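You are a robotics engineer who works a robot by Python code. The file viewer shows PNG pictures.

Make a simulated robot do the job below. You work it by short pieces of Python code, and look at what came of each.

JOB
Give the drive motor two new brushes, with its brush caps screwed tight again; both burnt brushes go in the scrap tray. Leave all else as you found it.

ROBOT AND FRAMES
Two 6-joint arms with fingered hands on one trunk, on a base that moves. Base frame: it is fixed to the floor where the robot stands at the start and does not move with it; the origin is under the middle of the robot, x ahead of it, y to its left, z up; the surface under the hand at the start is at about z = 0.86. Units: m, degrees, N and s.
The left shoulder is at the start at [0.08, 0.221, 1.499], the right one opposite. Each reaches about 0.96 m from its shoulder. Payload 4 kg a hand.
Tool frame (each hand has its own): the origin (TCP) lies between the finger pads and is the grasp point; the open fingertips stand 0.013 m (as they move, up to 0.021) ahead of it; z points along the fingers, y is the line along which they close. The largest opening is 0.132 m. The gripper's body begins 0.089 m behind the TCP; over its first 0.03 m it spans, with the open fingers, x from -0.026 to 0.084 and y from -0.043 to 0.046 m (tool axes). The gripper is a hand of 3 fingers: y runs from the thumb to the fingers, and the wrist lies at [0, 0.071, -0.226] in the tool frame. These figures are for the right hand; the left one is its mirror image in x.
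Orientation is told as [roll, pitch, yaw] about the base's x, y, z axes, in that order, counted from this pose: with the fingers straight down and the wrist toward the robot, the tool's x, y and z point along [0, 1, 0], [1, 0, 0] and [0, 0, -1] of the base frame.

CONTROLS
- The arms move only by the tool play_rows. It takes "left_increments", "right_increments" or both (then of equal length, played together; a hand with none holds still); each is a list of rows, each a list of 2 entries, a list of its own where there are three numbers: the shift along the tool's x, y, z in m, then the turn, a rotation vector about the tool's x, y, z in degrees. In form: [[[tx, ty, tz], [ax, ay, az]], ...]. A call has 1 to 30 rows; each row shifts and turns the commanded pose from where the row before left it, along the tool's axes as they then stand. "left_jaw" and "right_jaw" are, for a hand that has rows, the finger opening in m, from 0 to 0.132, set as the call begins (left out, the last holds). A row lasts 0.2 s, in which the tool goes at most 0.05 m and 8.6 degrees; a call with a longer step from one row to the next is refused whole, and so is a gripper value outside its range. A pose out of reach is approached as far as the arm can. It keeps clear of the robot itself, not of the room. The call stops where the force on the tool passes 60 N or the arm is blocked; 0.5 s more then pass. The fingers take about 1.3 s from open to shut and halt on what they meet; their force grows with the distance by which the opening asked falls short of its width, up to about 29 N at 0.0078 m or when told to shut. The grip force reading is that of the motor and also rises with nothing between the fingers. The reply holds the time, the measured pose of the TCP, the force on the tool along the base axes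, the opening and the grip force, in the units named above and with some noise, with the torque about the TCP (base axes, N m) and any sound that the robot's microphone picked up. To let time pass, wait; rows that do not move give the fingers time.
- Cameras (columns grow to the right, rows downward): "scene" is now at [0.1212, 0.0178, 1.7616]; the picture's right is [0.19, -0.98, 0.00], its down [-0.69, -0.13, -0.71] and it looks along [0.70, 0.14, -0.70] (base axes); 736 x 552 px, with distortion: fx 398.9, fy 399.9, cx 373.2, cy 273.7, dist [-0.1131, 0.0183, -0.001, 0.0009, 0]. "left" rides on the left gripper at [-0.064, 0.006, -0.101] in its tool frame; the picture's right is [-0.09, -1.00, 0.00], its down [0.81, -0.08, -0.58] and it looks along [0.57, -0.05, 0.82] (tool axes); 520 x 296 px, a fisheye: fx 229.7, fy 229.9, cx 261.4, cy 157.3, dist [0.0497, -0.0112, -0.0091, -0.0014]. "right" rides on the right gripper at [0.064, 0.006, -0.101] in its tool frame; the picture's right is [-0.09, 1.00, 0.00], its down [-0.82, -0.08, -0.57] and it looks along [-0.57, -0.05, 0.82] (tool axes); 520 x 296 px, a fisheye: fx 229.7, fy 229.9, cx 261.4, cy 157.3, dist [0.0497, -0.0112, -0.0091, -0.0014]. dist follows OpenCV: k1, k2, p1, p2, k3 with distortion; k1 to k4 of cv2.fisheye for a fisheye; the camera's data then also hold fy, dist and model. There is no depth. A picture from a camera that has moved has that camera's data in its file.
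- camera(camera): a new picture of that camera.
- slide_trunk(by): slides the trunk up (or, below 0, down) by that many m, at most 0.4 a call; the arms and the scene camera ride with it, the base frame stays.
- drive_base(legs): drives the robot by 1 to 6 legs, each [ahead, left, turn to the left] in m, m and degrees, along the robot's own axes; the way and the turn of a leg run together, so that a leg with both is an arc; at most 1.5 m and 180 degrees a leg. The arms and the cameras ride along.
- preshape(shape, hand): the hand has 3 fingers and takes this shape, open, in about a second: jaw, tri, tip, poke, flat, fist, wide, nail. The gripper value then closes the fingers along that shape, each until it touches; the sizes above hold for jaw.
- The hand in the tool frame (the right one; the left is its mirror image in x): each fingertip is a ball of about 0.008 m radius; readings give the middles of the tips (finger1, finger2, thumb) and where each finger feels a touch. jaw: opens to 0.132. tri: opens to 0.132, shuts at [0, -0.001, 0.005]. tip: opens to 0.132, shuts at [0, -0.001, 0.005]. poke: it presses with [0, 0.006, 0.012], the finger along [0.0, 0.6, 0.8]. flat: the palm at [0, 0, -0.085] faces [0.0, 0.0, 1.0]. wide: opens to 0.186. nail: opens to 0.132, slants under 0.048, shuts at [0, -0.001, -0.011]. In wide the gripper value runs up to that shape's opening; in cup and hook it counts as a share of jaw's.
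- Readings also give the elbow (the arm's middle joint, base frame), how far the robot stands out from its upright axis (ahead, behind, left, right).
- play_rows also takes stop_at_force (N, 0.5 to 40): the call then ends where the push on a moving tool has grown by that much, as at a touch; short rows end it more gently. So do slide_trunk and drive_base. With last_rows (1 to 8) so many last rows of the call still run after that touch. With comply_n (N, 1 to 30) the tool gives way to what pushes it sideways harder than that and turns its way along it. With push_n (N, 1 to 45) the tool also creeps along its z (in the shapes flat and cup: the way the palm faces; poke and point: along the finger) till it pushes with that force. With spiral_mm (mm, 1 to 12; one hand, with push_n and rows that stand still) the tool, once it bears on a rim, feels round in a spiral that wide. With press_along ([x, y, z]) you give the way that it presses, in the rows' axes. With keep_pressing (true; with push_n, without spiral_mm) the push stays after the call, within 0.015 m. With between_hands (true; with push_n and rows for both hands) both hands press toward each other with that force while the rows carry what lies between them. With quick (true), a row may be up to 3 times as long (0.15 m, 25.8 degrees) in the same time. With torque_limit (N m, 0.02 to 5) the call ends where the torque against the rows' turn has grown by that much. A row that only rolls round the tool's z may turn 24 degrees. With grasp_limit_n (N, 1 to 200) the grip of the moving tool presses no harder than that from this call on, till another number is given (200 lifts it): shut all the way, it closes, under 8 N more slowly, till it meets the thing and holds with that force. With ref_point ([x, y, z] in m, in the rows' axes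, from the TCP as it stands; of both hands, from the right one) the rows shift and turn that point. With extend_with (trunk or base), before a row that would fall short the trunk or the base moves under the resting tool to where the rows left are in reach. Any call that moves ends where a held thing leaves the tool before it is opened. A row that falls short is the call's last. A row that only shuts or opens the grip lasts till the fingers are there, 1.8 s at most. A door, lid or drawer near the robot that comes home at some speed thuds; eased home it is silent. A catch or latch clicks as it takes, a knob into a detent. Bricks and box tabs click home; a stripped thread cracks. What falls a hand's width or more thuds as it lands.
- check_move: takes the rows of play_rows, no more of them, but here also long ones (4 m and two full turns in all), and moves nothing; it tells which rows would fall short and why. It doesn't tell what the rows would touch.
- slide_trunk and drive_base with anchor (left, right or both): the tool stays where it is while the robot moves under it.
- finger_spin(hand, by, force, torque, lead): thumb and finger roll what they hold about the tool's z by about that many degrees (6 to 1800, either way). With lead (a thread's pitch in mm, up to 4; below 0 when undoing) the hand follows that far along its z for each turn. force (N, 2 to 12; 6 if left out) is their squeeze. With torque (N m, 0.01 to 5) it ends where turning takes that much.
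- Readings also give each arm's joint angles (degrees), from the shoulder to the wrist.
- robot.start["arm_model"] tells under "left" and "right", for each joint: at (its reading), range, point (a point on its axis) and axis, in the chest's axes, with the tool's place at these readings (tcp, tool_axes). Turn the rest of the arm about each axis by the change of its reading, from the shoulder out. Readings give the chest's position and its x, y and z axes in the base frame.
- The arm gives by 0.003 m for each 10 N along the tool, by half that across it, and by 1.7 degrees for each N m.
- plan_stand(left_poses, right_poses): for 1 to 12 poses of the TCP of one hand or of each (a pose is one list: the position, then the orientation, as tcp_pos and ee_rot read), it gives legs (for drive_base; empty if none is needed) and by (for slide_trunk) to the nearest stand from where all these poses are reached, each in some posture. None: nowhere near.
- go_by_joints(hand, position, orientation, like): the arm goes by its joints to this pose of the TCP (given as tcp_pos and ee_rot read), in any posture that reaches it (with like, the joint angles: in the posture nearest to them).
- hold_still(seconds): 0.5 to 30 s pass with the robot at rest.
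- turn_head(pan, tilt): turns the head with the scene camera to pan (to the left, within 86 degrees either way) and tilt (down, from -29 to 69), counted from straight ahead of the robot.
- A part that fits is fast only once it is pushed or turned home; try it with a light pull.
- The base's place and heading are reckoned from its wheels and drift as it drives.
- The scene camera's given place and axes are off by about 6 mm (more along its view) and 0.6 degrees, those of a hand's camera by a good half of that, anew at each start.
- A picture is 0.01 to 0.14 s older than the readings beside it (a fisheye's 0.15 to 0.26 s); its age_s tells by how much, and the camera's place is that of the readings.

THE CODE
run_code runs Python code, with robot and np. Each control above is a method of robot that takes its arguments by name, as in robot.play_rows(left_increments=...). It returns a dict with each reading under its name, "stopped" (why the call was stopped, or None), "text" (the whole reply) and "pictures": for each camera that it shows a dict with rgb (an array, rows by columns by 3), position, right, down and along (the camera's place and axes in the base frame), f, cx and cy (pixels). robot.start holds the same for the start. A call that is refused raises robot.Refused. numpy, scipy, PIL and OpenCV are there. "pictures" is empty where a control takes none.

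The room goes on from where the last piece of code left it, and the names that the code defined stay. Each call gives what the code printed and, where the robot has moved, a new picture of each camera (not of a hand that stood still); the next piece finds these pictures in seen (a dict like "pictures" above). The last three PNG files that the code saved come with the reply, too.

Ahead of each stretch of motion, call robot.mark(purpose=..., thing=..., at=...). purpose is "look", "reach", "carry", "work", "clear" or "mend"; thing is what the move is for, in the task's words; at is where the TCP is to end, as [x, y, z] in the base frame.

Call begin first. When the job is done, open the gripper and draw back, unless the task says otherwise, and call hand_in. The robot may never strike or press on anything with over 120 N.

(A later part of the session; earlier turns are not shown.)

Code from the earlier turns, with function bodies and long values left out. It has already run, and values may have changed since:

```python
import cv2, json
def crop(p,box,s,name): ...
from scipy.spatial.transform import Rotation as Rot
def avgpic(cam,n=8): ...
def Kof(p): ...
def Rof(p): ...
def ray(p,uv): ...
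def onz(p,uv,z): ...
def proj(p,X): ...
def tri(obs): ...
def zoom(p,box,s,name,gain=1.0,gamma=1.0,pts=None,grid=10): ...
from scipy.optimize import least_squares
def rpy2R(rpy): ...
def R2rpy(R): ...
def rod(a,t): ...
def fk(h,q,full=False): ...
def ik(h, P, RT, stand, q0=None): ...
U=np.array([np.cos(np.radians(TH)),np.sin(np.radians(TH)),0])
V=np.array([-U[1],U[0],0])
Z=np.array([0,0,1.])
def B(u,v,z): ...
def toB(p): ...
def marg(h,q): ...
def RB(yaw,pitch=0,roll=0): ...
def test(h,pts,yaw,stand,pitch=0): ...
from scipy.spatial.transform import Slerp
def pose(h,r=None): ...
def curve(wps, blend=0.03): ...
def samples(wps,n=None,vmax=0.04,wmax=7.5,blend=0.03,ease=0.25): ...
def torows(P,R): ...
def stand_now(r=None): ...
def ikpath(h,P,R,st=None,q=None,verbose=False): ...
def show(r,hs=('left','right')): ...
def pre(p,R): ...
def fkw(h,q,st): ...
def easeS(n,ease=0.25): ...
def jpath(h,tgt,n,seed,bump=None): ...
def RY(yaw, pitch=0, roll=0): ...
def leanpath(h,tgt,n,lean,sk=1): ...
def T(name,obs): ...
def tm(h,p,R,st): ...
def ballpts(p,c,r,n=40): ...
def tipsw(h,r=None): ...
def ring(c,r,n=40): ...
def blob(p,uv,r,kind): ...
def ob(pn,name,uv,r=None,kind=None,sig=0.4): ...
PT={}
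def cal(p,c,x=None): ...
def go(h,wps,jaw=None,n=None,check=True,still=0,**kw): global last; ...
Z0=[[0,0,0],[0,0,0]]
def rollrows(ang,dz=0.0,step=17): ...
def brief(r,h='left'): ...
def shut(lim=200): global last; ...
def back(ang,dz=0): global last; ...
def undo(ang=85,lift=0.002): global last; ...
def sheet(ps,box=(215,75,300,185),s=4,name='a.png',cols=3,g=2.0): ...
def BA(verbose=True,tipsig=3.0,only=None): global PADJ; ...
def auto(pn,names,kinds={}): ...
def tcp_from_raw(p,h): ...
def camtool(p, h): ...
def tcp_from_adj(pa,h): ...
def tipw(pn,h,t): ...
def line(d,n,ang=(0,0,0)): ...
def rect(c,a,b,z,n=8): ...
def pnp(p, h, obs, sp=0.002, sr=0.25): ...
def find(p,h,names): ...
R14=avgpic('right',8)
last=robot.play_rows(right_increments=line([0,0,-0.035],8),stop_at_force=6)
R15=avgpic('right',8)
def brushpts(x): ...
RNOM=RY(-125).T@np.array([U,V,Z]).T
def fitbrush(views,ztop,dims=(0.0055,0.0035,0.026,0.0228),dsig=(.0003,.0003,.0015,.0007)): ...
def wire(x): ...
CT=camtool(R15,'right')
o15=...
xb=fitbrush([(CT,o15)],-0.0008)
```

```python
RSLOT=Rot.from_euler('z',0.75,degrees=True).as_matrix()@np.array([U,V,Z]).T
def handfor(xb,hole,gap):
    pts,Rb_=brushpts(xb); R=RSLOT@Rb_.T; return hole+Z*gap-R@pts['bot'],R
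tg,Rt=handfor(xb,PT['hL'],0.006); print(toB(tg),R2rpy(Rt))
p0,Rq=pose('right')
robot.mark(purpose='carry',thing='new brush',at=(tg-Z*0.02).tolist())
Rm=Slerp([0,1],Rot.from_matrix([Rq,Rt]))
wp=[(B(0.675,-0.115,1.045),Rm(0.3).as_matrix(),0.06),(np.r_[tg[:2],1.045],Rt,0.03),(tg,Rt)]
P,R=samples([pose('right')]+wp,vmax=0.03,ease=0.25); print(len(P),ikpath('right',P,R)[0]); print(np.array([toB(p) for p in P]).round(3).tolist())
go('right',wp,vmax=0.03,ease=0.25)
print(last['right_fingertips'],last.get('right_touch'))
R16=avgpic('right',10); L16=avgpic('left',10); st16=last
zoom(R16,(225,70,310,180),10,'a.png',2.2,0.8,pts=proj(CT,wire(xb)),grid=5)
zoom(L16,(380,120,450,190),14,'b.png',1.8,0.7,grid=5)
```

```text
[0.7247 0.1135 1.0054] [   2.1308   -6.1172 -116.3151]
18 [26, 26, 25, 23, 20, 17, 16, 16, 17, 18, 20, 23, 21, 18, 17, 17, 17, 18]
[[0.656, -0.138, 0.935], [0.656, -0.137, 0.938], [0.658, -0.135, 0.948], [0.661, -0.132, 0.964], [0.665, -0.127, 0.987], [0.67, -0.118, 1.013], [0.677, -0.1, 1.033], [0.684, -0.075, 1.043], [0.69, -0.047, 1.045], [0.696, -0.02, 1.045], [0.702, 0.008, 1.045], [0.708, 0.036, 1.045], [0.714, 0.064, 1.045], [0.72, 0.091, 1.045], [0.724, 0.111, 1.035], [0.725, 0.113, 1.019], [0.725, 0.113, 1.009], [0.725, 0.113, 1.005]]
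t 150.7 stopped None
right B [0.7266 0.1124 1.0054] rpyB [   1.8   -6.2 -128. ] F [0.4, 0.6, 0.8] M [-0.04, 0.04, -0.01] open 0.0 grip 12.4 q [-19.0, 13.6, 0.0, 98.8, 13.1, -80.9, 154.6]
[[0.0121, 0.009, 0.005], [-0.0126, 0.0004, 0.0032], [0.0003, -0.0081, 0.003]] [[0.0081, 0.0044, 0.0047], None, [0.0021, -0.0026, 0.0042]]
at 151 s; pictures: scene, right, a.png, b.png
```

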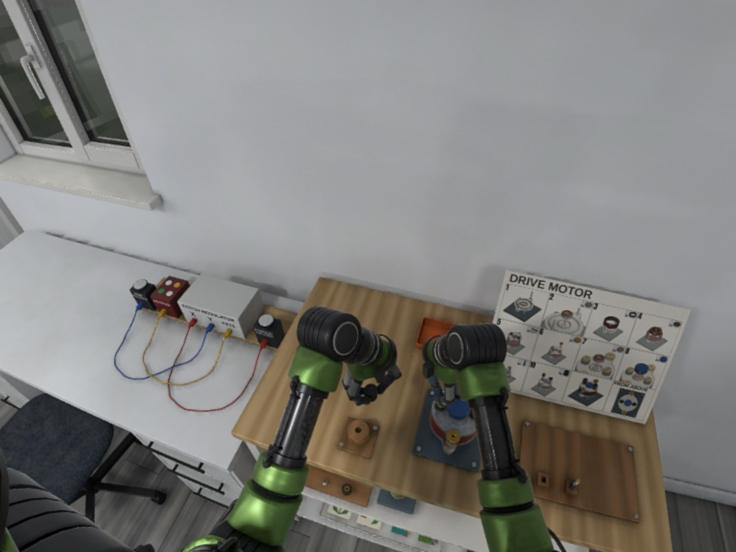

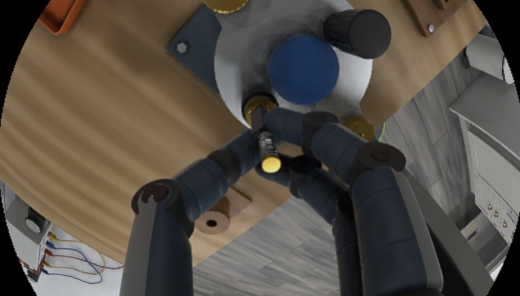

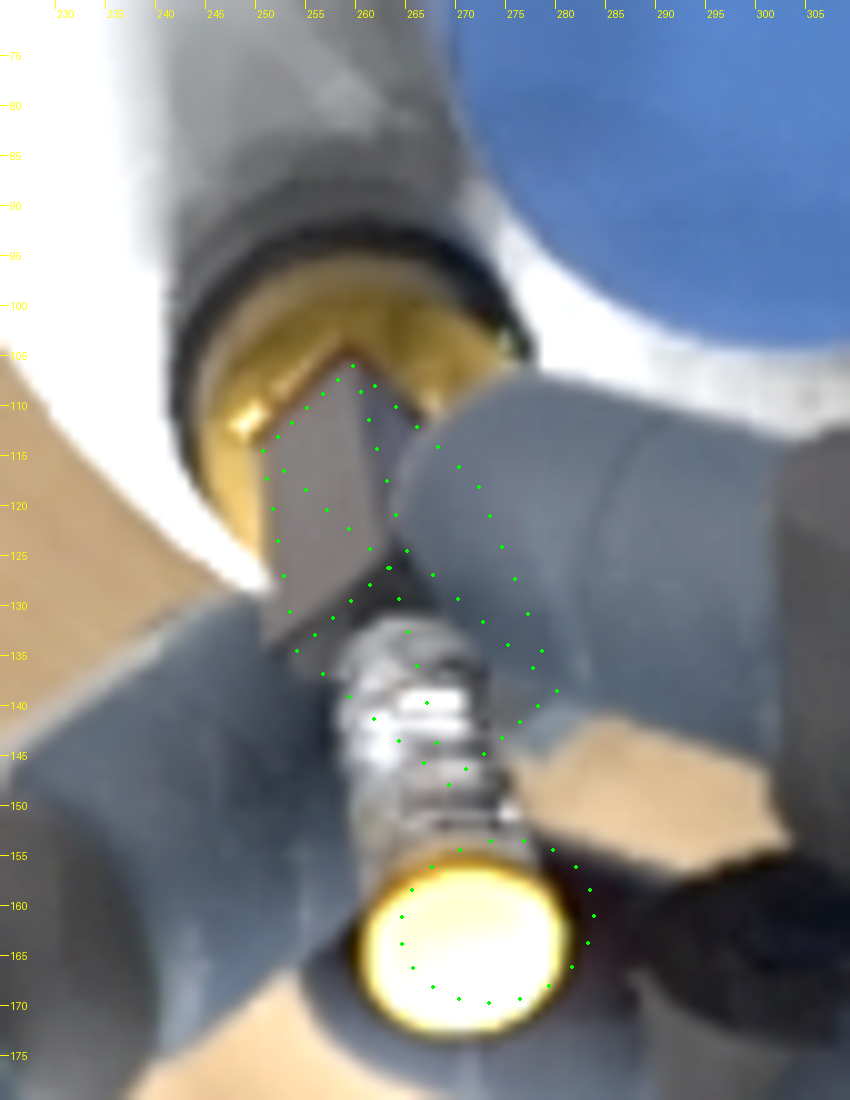

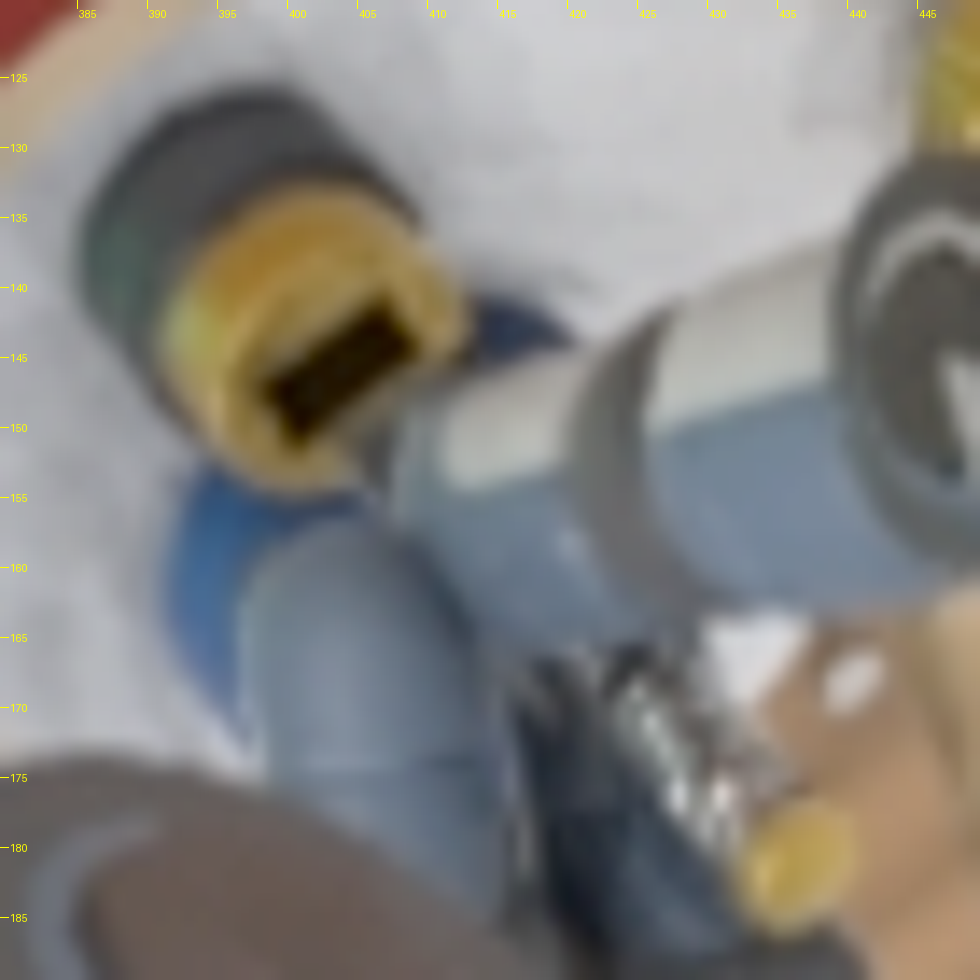

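```python
def edgefit(p,c,r,h=None,cam=None,arc=(0,360),sign=None,chan=None):
    # edge points along a projected circle: strongest gradient along the normal
    a=p['rgb'].astype(np.float32); f=a.mean(2) if chan is None else chan(a)
    t=np.radians(np.linspace(arc[0],arc[1],36)); d=np.outer(np.cos(t),U)+np.outer(np.sin(t),V)
    P0=proj(cam,c+r*d);P1=proj(cam,c+r*1.02*d); n=P1-P0;n/=np.linalg.norm(n,axis=1)[:,None]; s=np.arange(-4,4.01,0.25);o=[]
    for i in range(len(t)):
        X=(P0[i][None]+s[:,None]*n[i]).astype(np.float32); v=cv2.remap(f,X[:,0:1],X[:,1:2],cv2.INTER_CUBIC).ravel(); g=np.gradient(v); g=np.abs(g) if sign is None else g*sign
        k=np.argmax(g); o.append((c+r*d[i],P0[i]+s[k]*n[i],n[i],g[k]))
    return o
oR=find(R16,'right',['sBL','bFL','wH'])
pcR=pnp(R16,'right',oR)
oL=find(L16,'left',['sBL','sFL','wBR','wH','nR'])+[(PT['hL'],(404,145.8),.3)]
pcL=pnp(L16,'left',oL)
zoom(R16,(225,0,400,130),7,'a.png',1.8,0.8,pts=proj(pcR,np.vstack([ring(PT['hL'],0.0105),ring(PT['blue'],0.021,70),ring(PT['capR'],0.013),rect(PT['hL'],0.006,0.004,PT['hL'][2],4)])))
```

```text
sBL [181.3  47.4] [-0.7 -0.7]; bFL [431.  28.] [-1.4 -1.3]; wH [211.5 222.9] [-0.5 -0.7]; 
pnp shift [-1.   0.1  1. ] [-0.13  0.05 -0.09] res [-0.2  0.1  0.3  0.2  0.  -0.2]
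sBL [398.   58.3] [ 1.1 -0.4]; sFL [314.2 127.9] [0.1 1.4]; wBR [268.7  59.9] [ 0.4 -0.1]; wH [228.9  66.5] [0.3 0.1]; nR [458.4 132.3] [1.8 3.7]; 
pnp shift [-0.7 -0.5 -2. ] [ 0.08 -0.06 -0.04] res [ 0.   1.2  1.4 -2.2 -0.1  0.2 -0.5 -0.2 -0.3 -4.7 -0.2  0.8]
at 151 s; pictures: a.png
```

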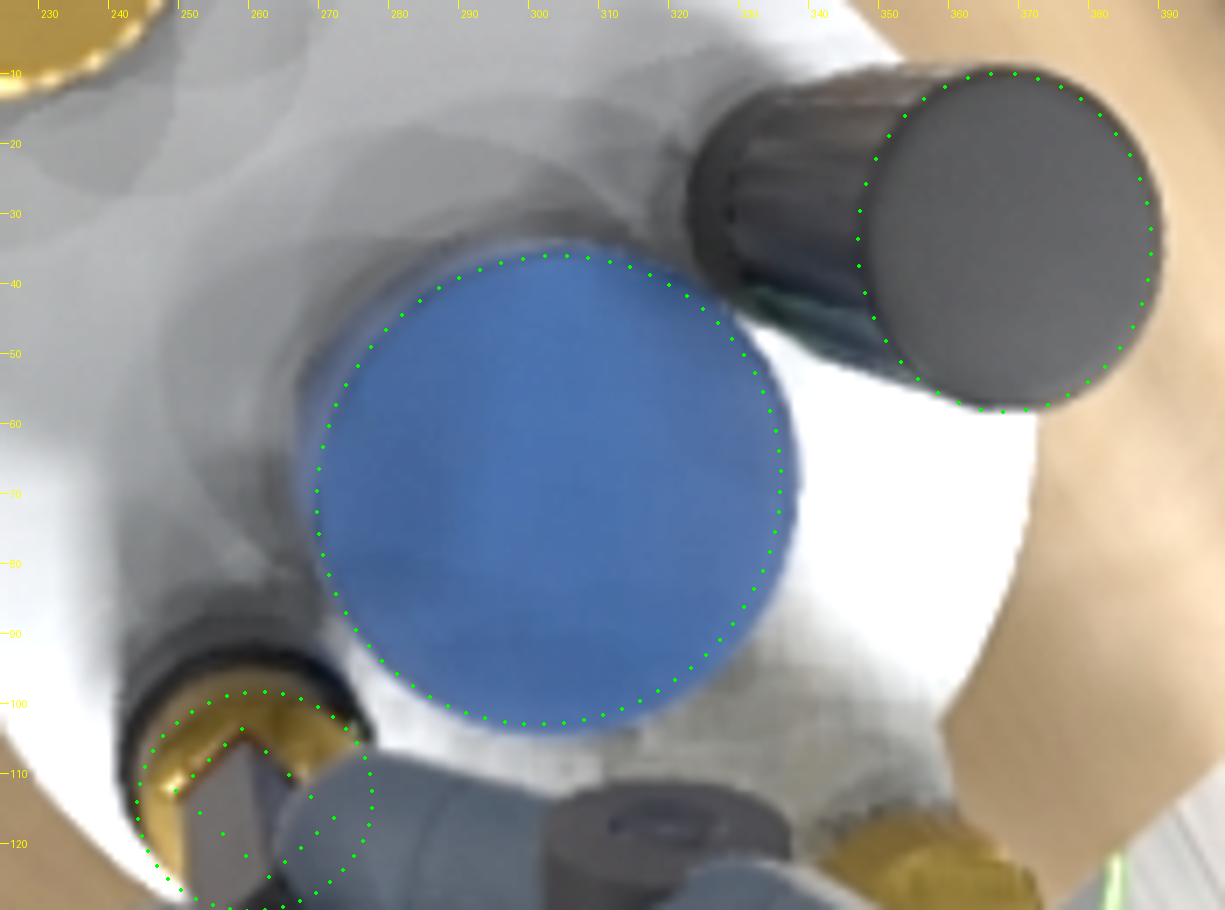

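```python
pcR=pnp(R16,'right',oR+[(PT['capR'],(369.6,33.4),.6),(PT['blue'],(303.5,69.7),.6),(PT['hL'],(261.2,114.2),.5)])
pcL=pnp(L16,'left',oL[:4]+[(PT['hL'],(403.9,146.1),.2)])
def intool(pc,P,R):
    q=dict(pc); q['position']=R.T@(pc['position']-P); q['right'],q['down'],q['along']=(R.T@Rof(pc)).T; return q
P,R=tcp_from_adj(pcR,'right'); print('tcp vis',toB(P),R2rpy(R))
o16={'disc':((270.7,164.5),.4),'tpm':((262.7,124.3),1),'tpp':((251,134),.8),'tmm':((277,140.5),2),'bpm':((259.5,105.5),.7),'bpp':((249.3,113.5),.7)}
oL16={'disc':((436.2,181.5),.5),'bmp':((403.3,151.5),.8)}
for views in ([(CT,o16)],[(CT,o16),(intool(pcL,P,R),oL16)]):
    xb=fitbrush(views,-0.0008); pts,Rb_=brushpts(xb)
    print('bottom rel hole',(RSLOT.T@(P+R@pts['bot']-PT['hL'])*1000).round(1),'rot',Rot.from_matrix(RSLOT.T@R@Rb_).as_rotvec(degrees=True).round(1))
W=P+wire(xb)@R.T; hole=rect(PT['hL'],0.006,0.004,PT['hL'][2],5)
zoom(R16,(225,80,310,180),10,'a.png',2.2,0.8,pts=proj(pcR,np.vstack([W,ring(PT['hL'],0.0105)])),grid=5)
zoom(L16,(380,120,450,190),14,'b.png',1.8,0.7,grid=5,pts=proj(pcL,np.vstack([W,hole])))
```

```text
pnp shift [-1.5  0.4  0.9] [-0.18 -0.03 -0.1 ] res [-0.3 -0.4  0.4 -0.2 -0.   0.1 -0.7  0.5  1.1  0.7 -0.2 -0.5]
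pnp shift [-0.7 -0.3 -2.1] [ 0.05 -0.05 -0.04] res [-0.1  1.2  1.3 -2.2 -0.1  0.3 -0.6 -0.  -0.1 -0. ]
tcp vis [0.7258 0.113  1.0058] [   1.8347   -6.2725 -116.6539]
pos [ 6.5  0.5 -0.9] [0.5 0.2 0.7] rot [ 5.1 -0.5  0.5] [0.5 1.2 2.8] dims [ 5.6  3.7 25.4 23.1] res [-0.3 -0.1  0.6  0.5  0.8  0.   0.3 -0.3 -0.7 -0.   0.  -0.1 -0.2  0.5
  0.7 -0.4  0.4  0.6 -0.1  0.1]
bottom rel hole [ 2.  -0.3  7.3] rot [-1.7 -0.4 -4.1]
pos [ 6.9  0.7 -1.5] [0.2 0.2 0.5] rot [ 4.7 -0.9 -1.4] [0.4 0.6 2.4] dims [ 5.8  3.7 25.3 23.4] res [-0.2 -0.1  0.3  0.1  0.8 -0.1  0.6 -0.4 -0.6  0.   0.5  0.2 -0.2 -0.3
  0.3 -1.  -1.   0.9  0.5 -0.5  0.8  0.5 -0.1 -0.2]
bottom rel hole [ 1.9 -0.6  8.1] rot [-1.8  0.3 -2.3]
at 151 s; pictures: a.png, b.png
```

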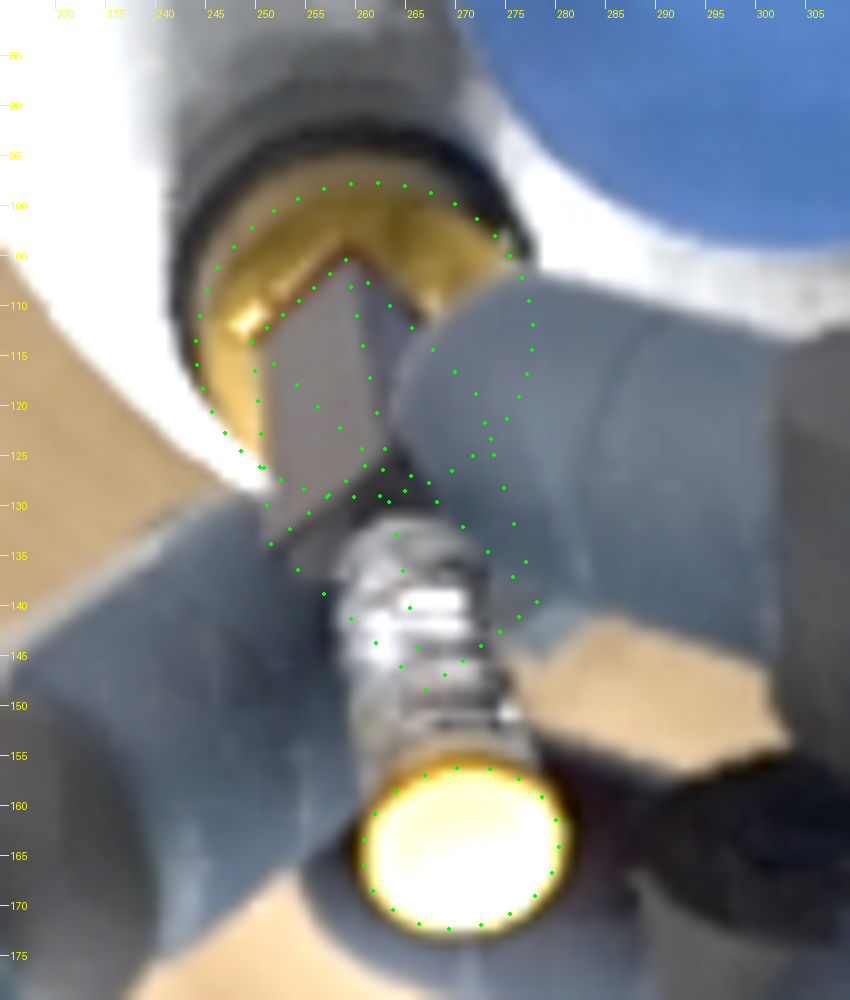

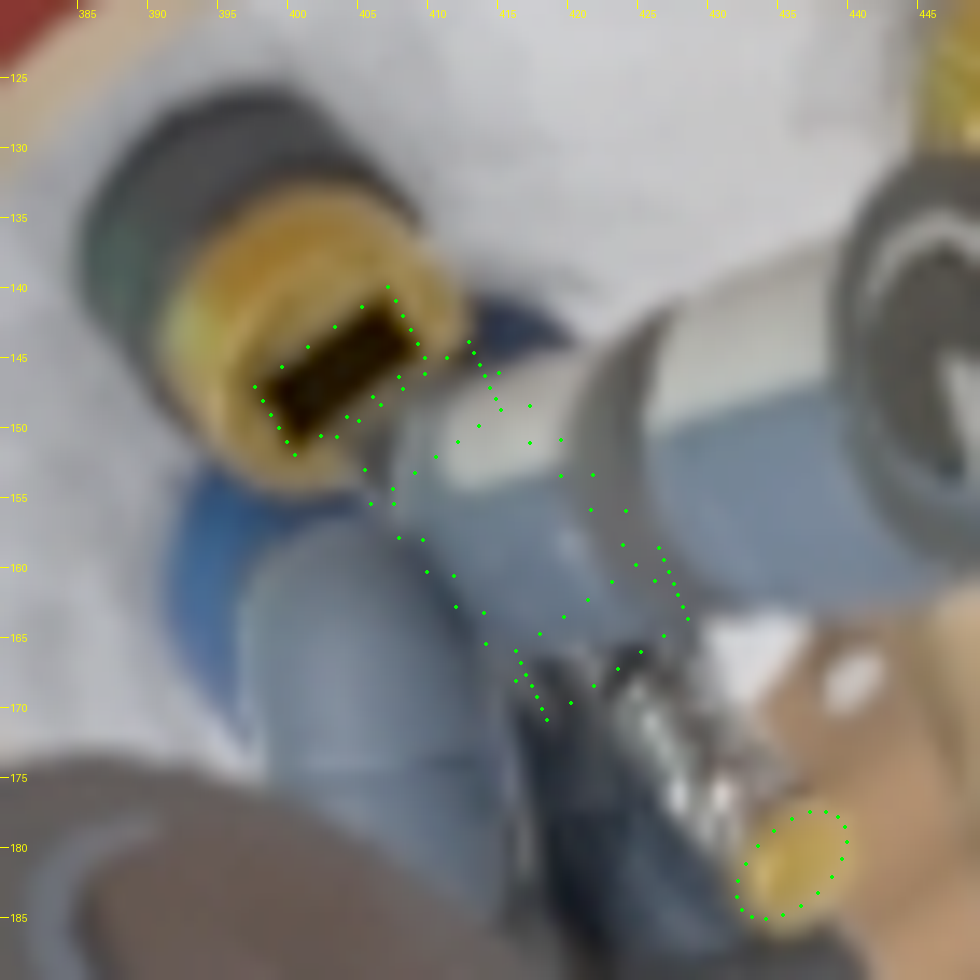

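```python
def nudge(R,ref,d,rv=(0,0,0),n=3,**kw):
    # shift the point ref (tool frame) by d (mm) and turn about it by rv (deg), both in the slot's axes
    global last
    Pn=[];Rn=[];c=R@ref
    for s in easeS(n,0.3):
        Rs=Rot.from_rotvec(RSLOT@np.array(rv,float)*s,degrees=True).as_matrix()@R; Pn.append(c+RSLOT@np.array(d)*0.001*s-Rs@ref);Rn.append(Rs)
    last=robot.play_rows(right_increments=torows(np.array(Pn),np.array(Rn))+[Z0]*kw.pop('still',0),**kw); brief(last,'right'); print(last['right_fingertips'],last.get('right_touch'))
nudge(R,pts['bot'],(-1.9,0.5,-6),(1.7,-0.2,2.3),n=4,stop_at_force=2)
R17=avgpic('right',10); L17=avgpic('left',10); st17=last
zoom(R17,(225,80,310,180),10,'a.png',2.2,0.8,pts=proj(CT,wire(xb)),grid=5)
zoom(L17,(380,120,450,190),14,'b.png',1.8,0.7,grid=5,pts=proj(pcL,hole))
zoom(R17,(235,90,285,135),20,'c.png',2.2,0.8,grid=5)
```

```text
t 152.0 None [0.724  0.1125 0.9997] yaw -125.5 F [-0.3, 0.0, 0.2] M [0.0, -0.01, -0.02] open 0.0 g 12.2 tips [ 0.009   0.005   0.0004  0.0032 -0.0081  0.003 ] []
[[0.0121, 0.009, 0.005], [-0.0126, 0.0004, 0.0032], [0.0003, -0.0081, 0.003]] [[0.0086, 0.0041, 0.0056], None, [0.0016, -0.0041, 0.0039]]
at 152 s; pictures: scene, right, a.png, b.png, c.png
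```

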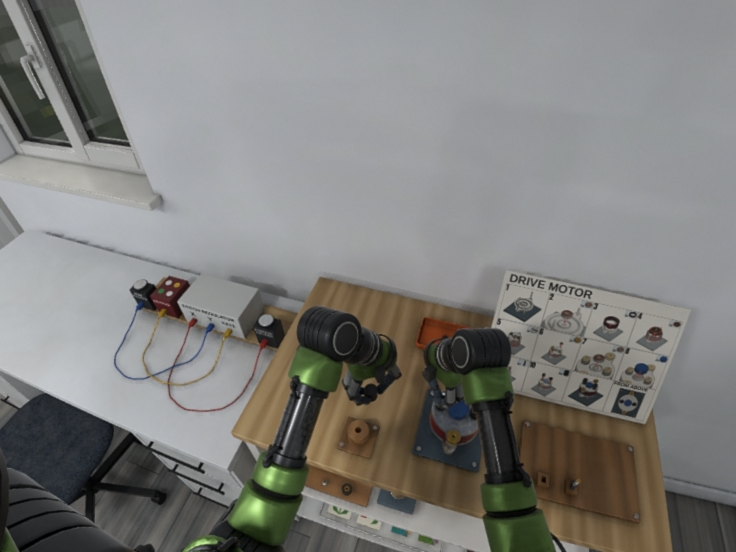

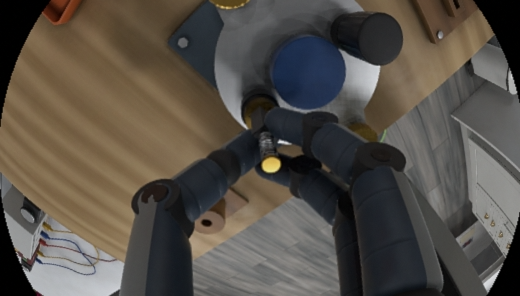

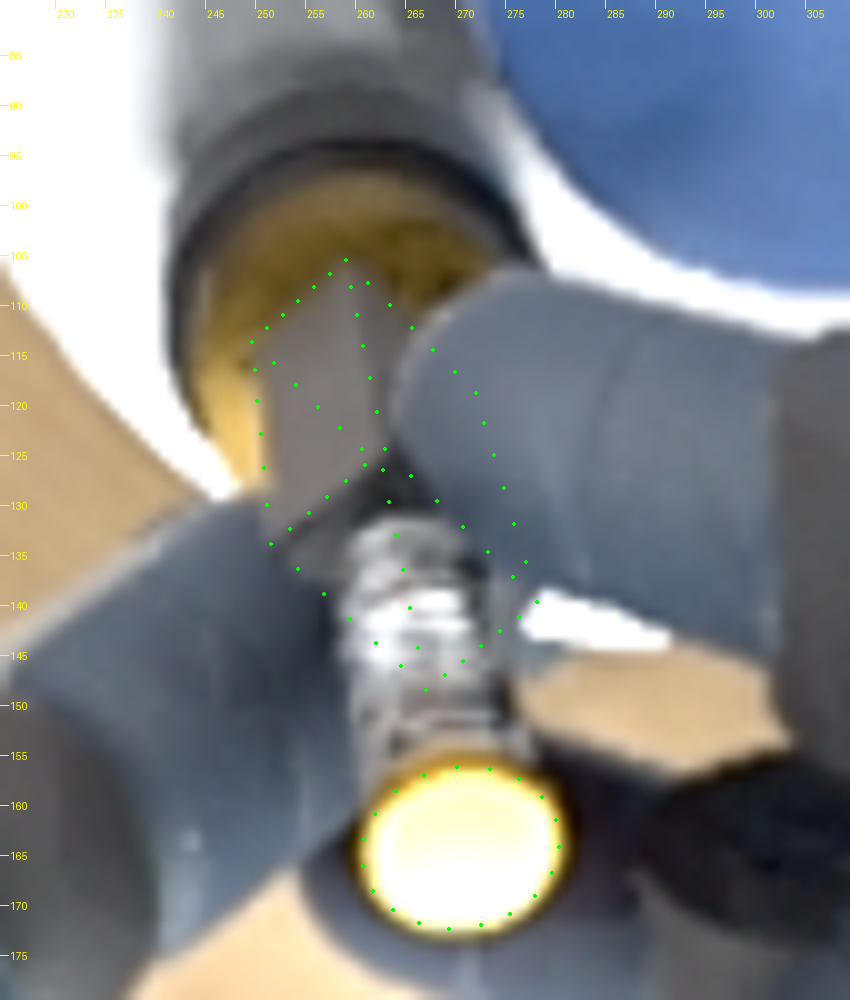

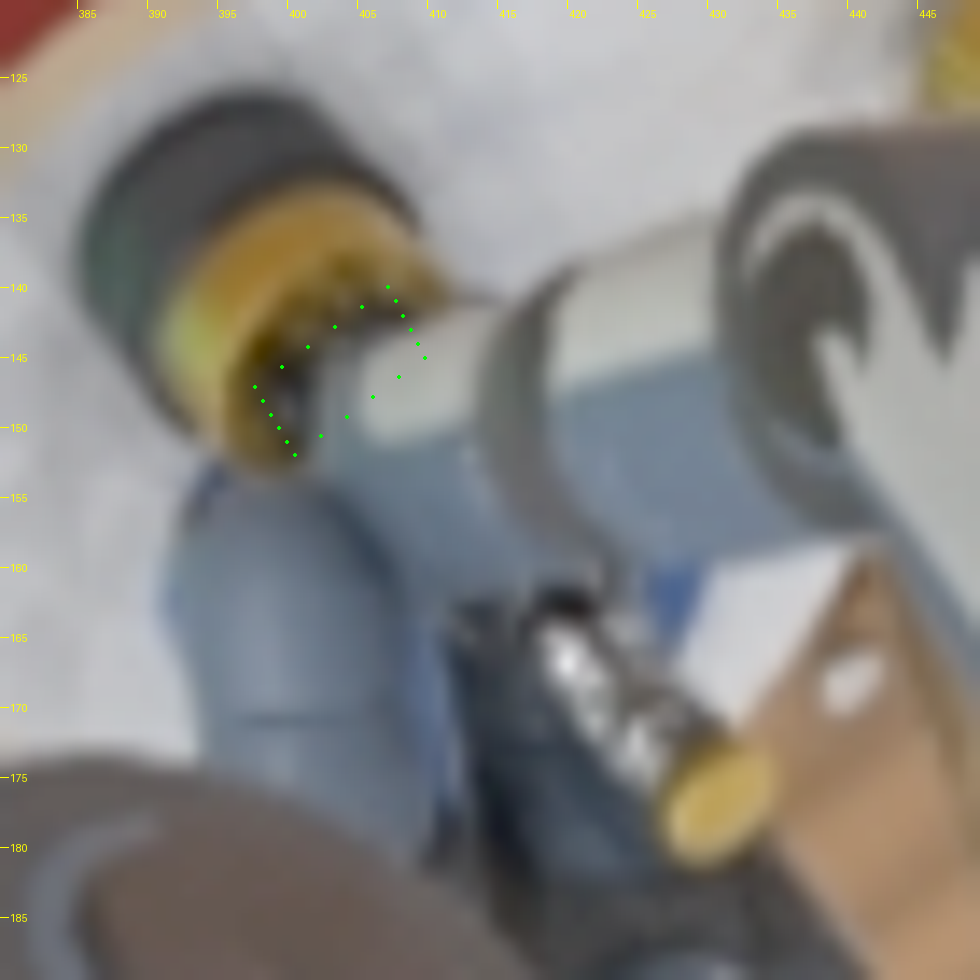

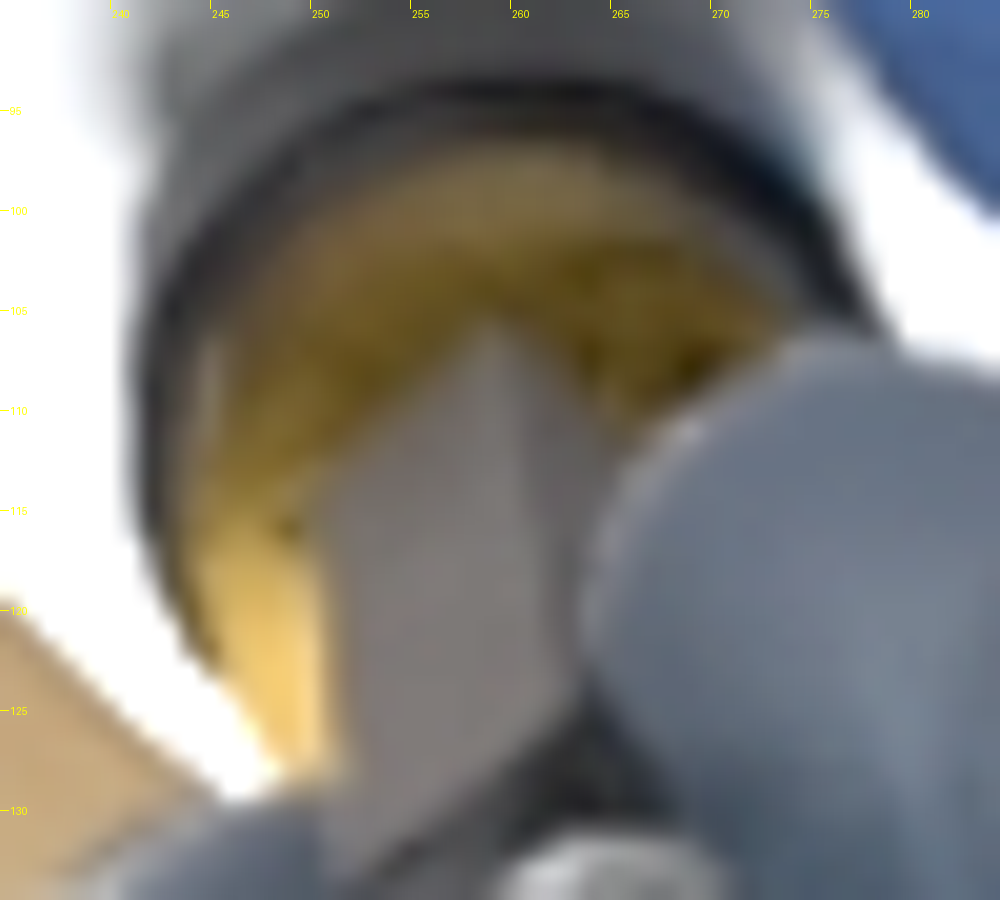

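```python
def bluec(p):
    a=cv2.resize(p['rgb'].astype(np.float32),None,fx=4,fy=4,interpolation=cv2.INTER_CUBIC); f=(a[...,2]-a[...,0])/(a.sum(2)+30); m=(f>0.17).astype(np.uint8)
    n,l,s,c=cv2.connectedComponentsWithStats(m); k=1+np.argmax(s[1:,4]); return (c[k]+.5)/4-.5,np.sqrt(s[k,4]/np.pi)/4
print(bluec(R16),bluec(R17))
oR=find(R17,'right',['sBL','bFL','wH'])
db=bluec(R17)[0]-bluec(R16)[0]
pcR=pnp(R17,'right',oR+[(PT['blue'],np.array((303.5,69.7))+db,.4)])
P,R=tcp_from_adj(pcR,'right'); print('tcp vis',toB(P),R2rpy(R),proj(pcR,PT['hL']))
print('bottom rel hole',(RSLOT.T@(P+R@pts['bot']-PT['hL'])*1000).round(1),'rot',Rot.from_matrix(RSLOT.T@R@Rb_).as_rotvec(degrees=True).round(1))
print('disc in L',proj(pcL,P+R@pts['disc']),blob(L17,(431,177),4,'gold'),blob(L16,(436,181.5),4,'gold'))
zoom(R17,(225,0,415,135),7,'a.png',1.8,0.8,pts=proj(pcR,np.vstack([ring(PT['hL'],0.0105),ring(PT['blue'],0.0215,70),ring(PT['capR'],0.013),rect(PT['hL'],0.006,0.004,PT['hL'][2],4)])))
zoom(R17,(235,90,285,135),20,'c.png',2.2,0.8,grid=5,pts=proj(pcR,np.vstack([ring(PT['hL'],0.0105),rect(PT['hL'],0.006,0.004,PT['hL'][2],6)])))
```

```text
(array([303.8105,  69.5336]), np.float64(34.21526089744637)) (array([308.3776,  71.9589]), np.float64(35.89566164460683))
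sBL [182.4  42.3] [1.2 1.1]; bFL [440.1  34.9] [0.1 0. ]; wH [205.8 222.4] [0.8 0.2]; 
pnp shift [-0.4  0.2  1. ] [-0.   -0.31 -0.14] res [-0.4 -1.1 -0.2  0.1  0.3 -0.   0.1  0.6]
tcp vis [0.7239 0.1123 0.999 ] [   1.1227   -4.8501 -114.2357] [[260.5552 116.2277]]
bottom rel hole [ 0.3 -0.5  1.2] rot [-0.2 -0.   0. ]
disc in L [[430.4879 178.1724]] (np.float64(431.58), np.float64(176.3)) (np.float64(437.75), np.float64(180.77))
at 152 s; pictures: a.png, c.png
```

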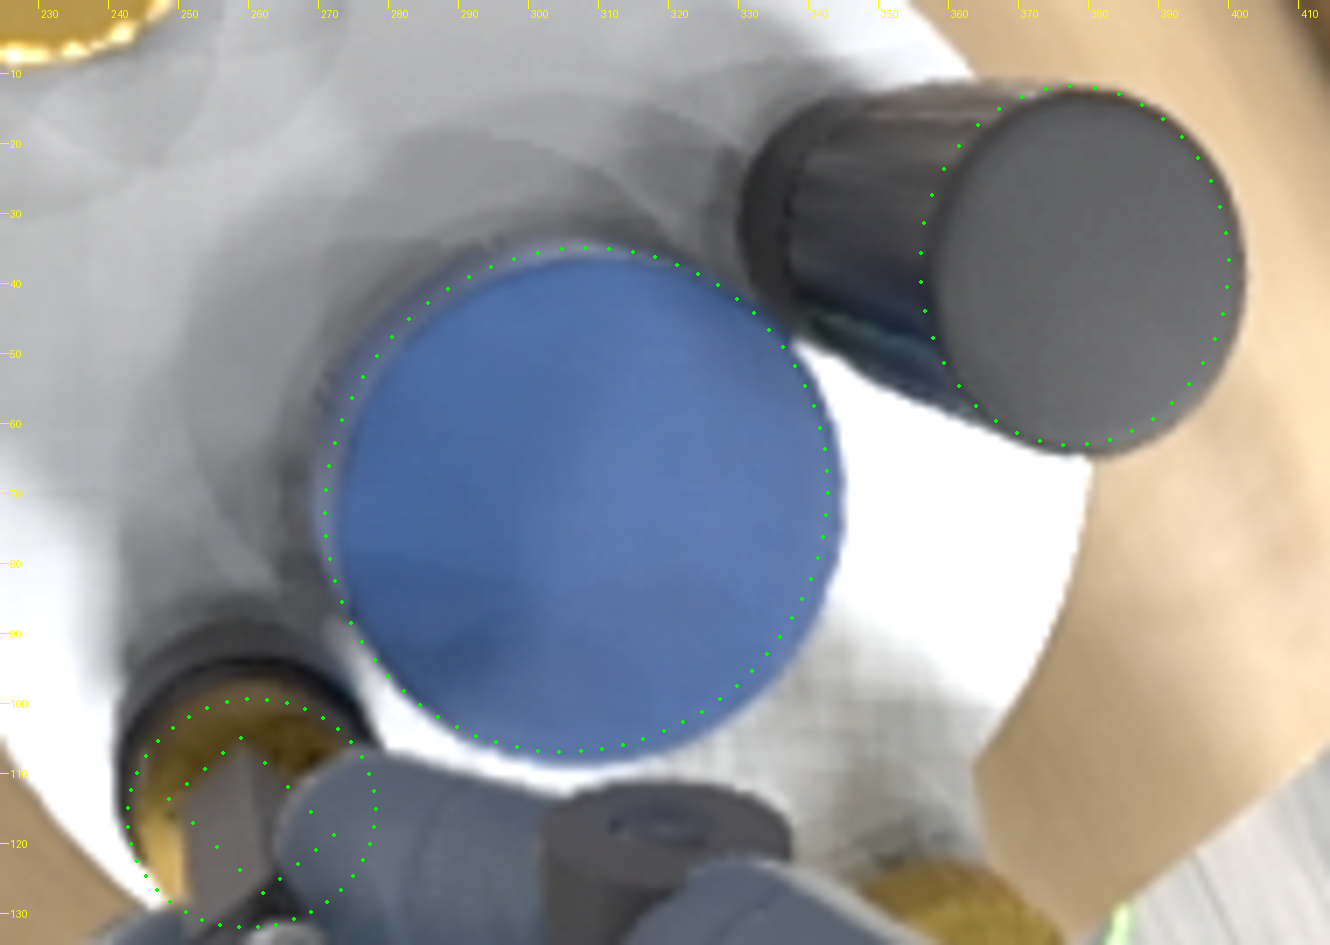

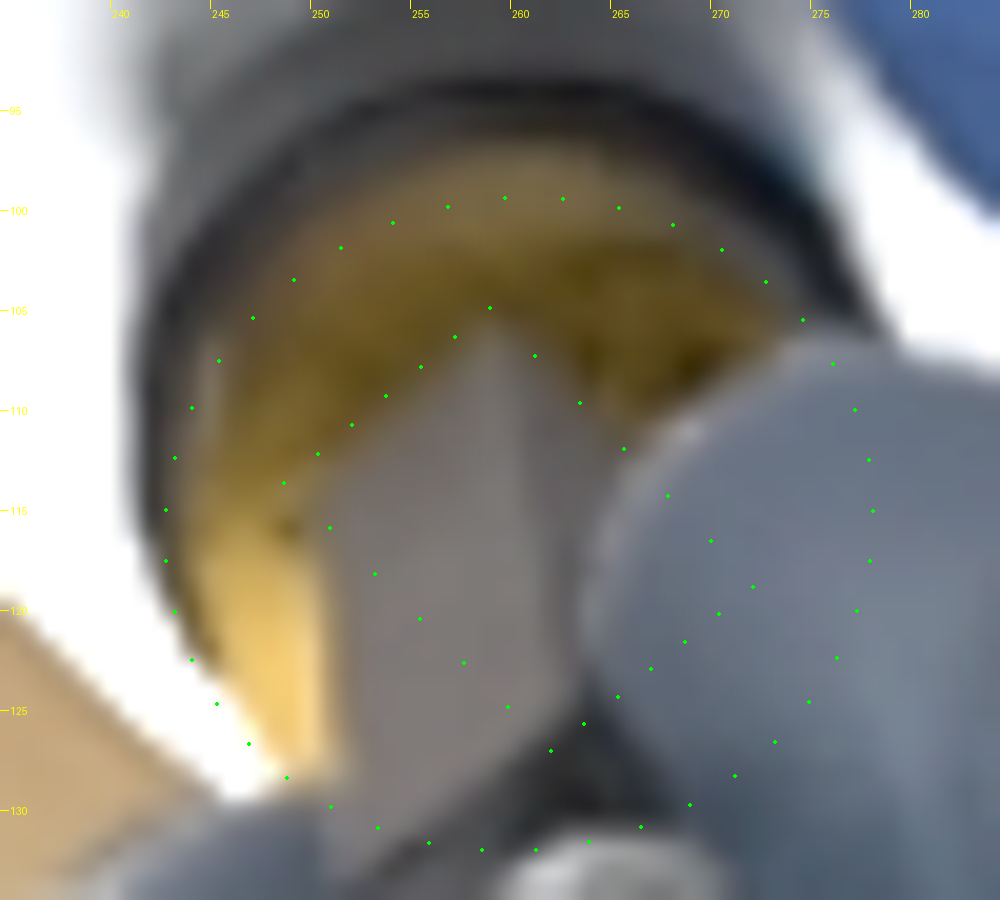

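```python
pcR=pnp(R17,'right',[(a,b,1.0) for a,b,c in oR]+[(PT['blue'],(309.3,73.2),.5),(PT['capR'],(380.8,38.8),.6),(PT['hL'],(261.4,118.0),.3)])
P,R=tcp_from_adj(pcR,'right'); print('tcp vis',toB(P),R2rpy(R),proj(pcR,PT['hL']))
print('bottom rel hole',(RSLOT.T@(P+R@pts['bot']-PT['hL'])*1000).round(1),'rot',Rot.from_matrix(RSLOT.T@R@Rb_).as_rotvec(degrees=True).round(1))
print('disc in L',proj(pcL,P+R@pts['disc']))
zoom(R17,(235,90,285,135),20,'c.png',2.2,0.8,grid=5,pts=proj(pcR,np.vstack([ring(PT['hL'],0.0105),rect(PT['hL'],0.006,0.004,PT['hL'][2],6)])))
zoom(L17,(380,120,450,190),14,'b.png',1.8,0.7,grid=5,pts=proj(pcL,np.vstack([P+wire(xb)@R.T])))
```

```text
pnp shift [ 0.7  0.4 -0.5] [-0.05 -0.04 -0.19] res [-0.5 -0.2  0.4  0.1  0.3  0.6 -0.2  0.7  0.3  0.6 -0.1 -0.9]
tcp vis [0.7245 0.1123 0.9978] [   0.8996   -5.0009 -114.2617] [[261.3559 117.732 ]]
bottom rel hole [ 0.9 -0.5 -0. ] rot [-0.2  0.2 -0. ]
disc in L [[430.4863 176.6855]]
at 152 s; pictures: c.png, b.png
```

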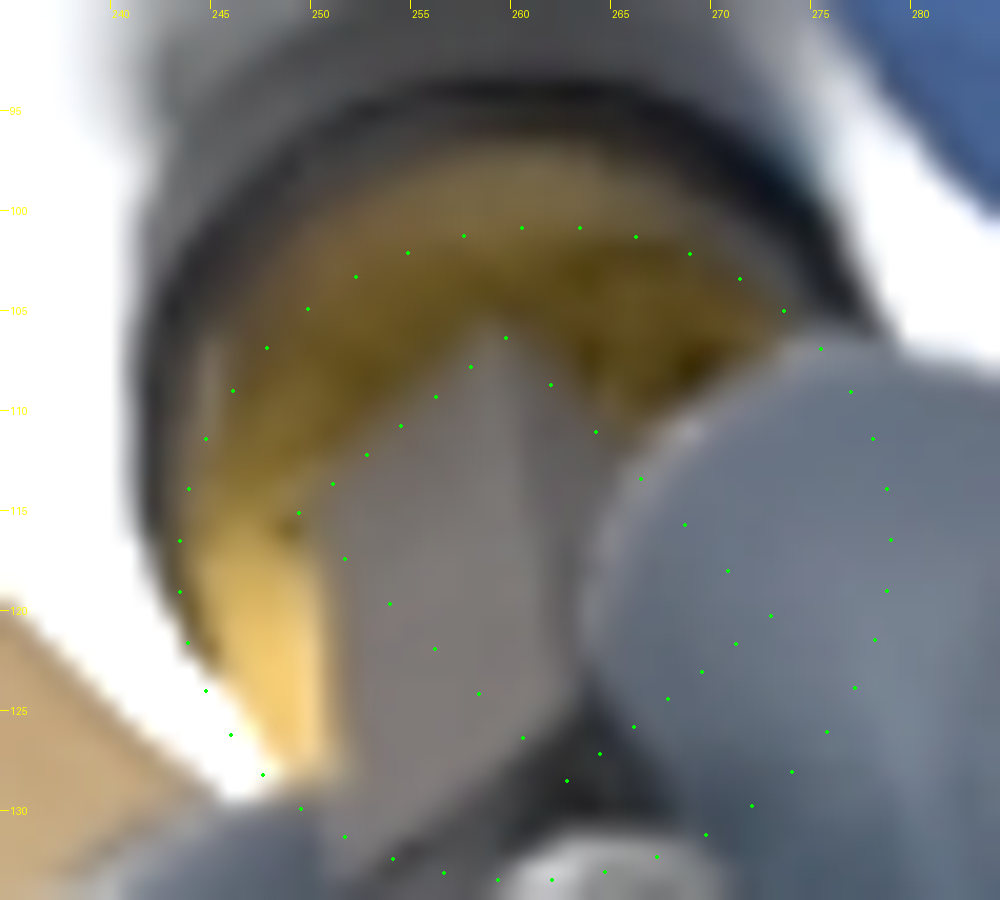

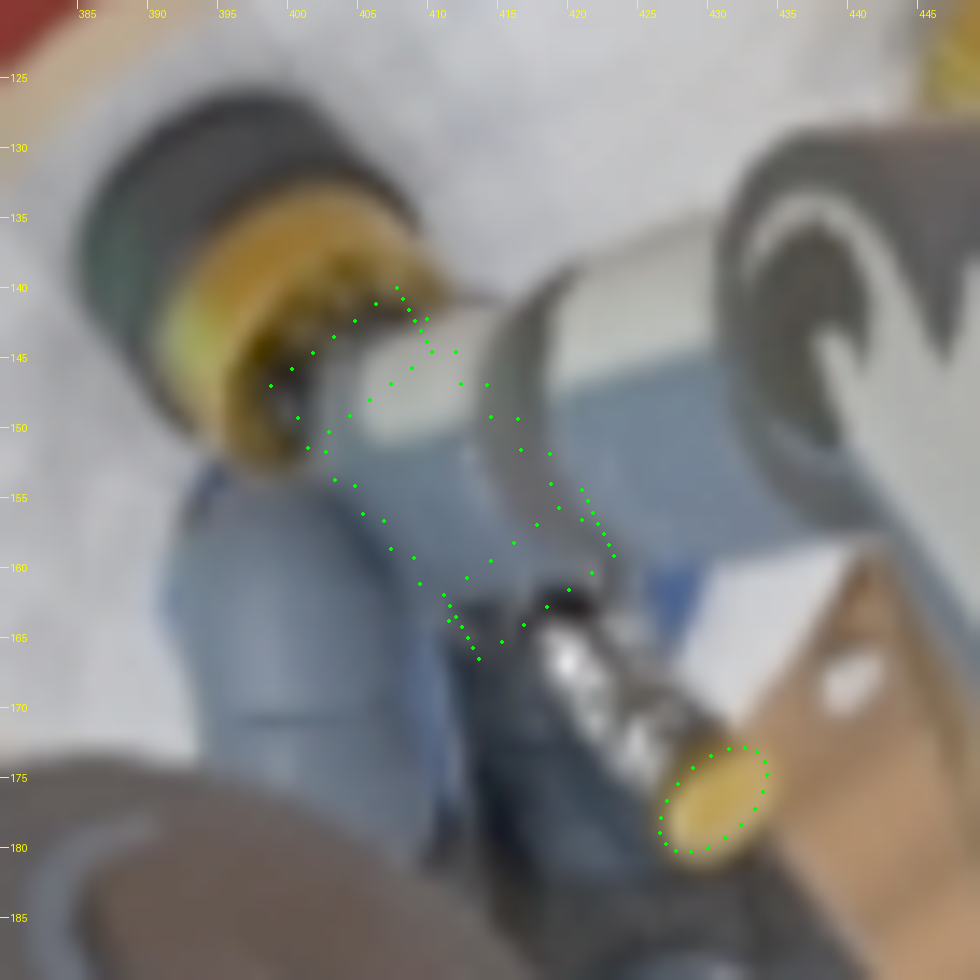

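```python
robot.mark(purpose='work',thing='new brush',at=(pose('right')[0]-Z*0.009).tolist())
rows=[[(R.T@RSLOT@np.array(d)*0.001).tolist(),[0,0,0]] for d in [(-1.1,0.4,0),(0,0,-1),(0,0,-1),(0,0,-1.5),(0,0,-1.5),(0,0,-1.8),(0,0,-1.7)]]+[Z0]*2
last=robot.play_rows(right_increments=rows,stop_at_force=3); brief(last,'right'); print(last['right_fingertips'],last.get('right_touch'))
R18=avgpic('right',8); L18=avgpic('left',6); st18=last
zoom(R18,(225,80,310,180),10,'a.png',2.2,0.8,pts=proj(CT,wire(xb)),grid=5)
```

```text
t 154.0 None [0.7244 0.1132 0.9913] yaw -125.5 F [0.26, 0.31, 0.05] M [-0.02, 0.04, 0.01] open 0.0 g 11.7 tips [ 0.009   0.005   0.0004  0.0032 -0.0081  0.003 ] []
[[0.0121, 0.009, 0.005], [-0.0126, 0.0004, 0.0032], [0.0003, -0.0081, 0.003]] [[0.0085, 0.0043, 0.0056], None, [0.0023, -0.0031, 0.0041]]
at 154 s; pictures: scene, right, a.png
```

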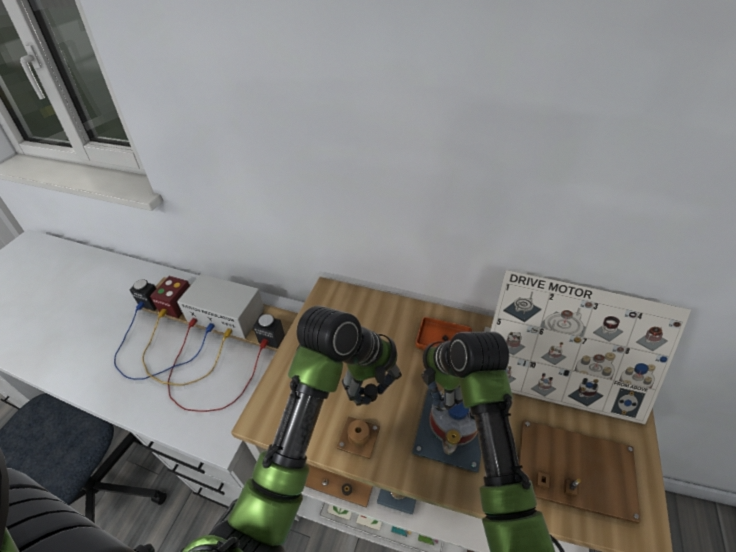

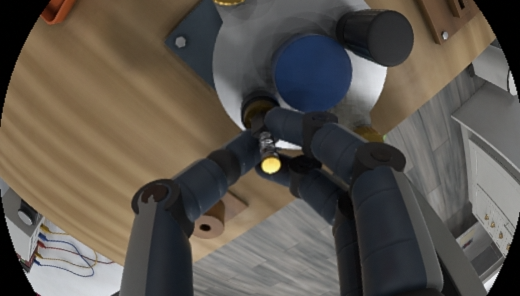

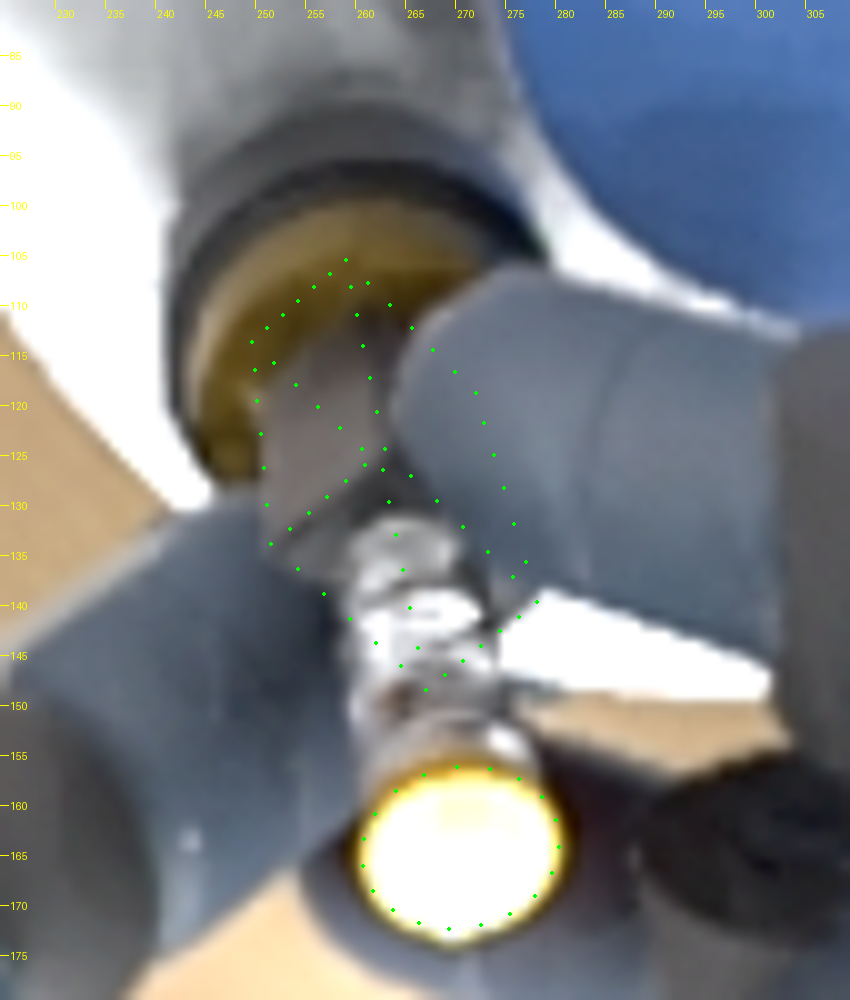

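```python
last=robot.play_rows(right_increments=[Z0]*2,right_jaw=0.016); brief(last,'right'); print([l for l in last['text'].split('\n') if not l.startswith(('left','right'))])
R19=avgpic('right',8); L19=avgpic('left',6); st19=last
oR=find(R19,'right',['sBL','bFL','wH']); pcR=pnp(R19,'right',oR)
zoom(R19,(225,80,310,180),10,'a.png',2.2,0.8,pts=proj(pcR,np.vstack([ring(PT['hL'],0.0105),ring(PT['dL'],0.004,20)])),grid=5)
zoom(L19,(380,120,450,190),14,'b.png',1.8,0.7,grid=5)
```

```text
t 155.7 None [0.7244 0.1132 0.9915] yaw -125.5 F [-0.19, 0.03, 0.02] M [0.02, 0.0, 0.01] open 0.0159 g 0.1 tips [ 0.0164  0.0051  0.0161  0.0054 -0.0176  0.0042] []
['clock: 155.7', 'trunk travel left (down, up): [-0.751, 0.089]', 'robot x, y, heading: [0.1525, 0.1234, 18.1]', 'stands out: [0.622, 0.29, 0.304, 0.311]', 'chest position: [0.1551, 0.1261, 1.4977]', 'chest axes: [[0.9498, 0.3128, -0.0023], [-0.3128, 0.9498, -0.0002], [0.0021, 0.0009, 1.0]]', 'head pan, tilt: [11.0, 44.3]']
sBL [180.1  41.6] [-0.3  0.8]; bFL [445.   35.4] [-0.3  0.1]; wH [204.9 227.1] [-0.2  1. ]; 
pnp shift [ 0.  -0.1 -0.4] [-0.13 -0.09 -0.05] res [-0.4 -0.1  0.1  0.3  0.3 -0.3]
at 156 s; pictures: scene, right, a.png, b.png
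```

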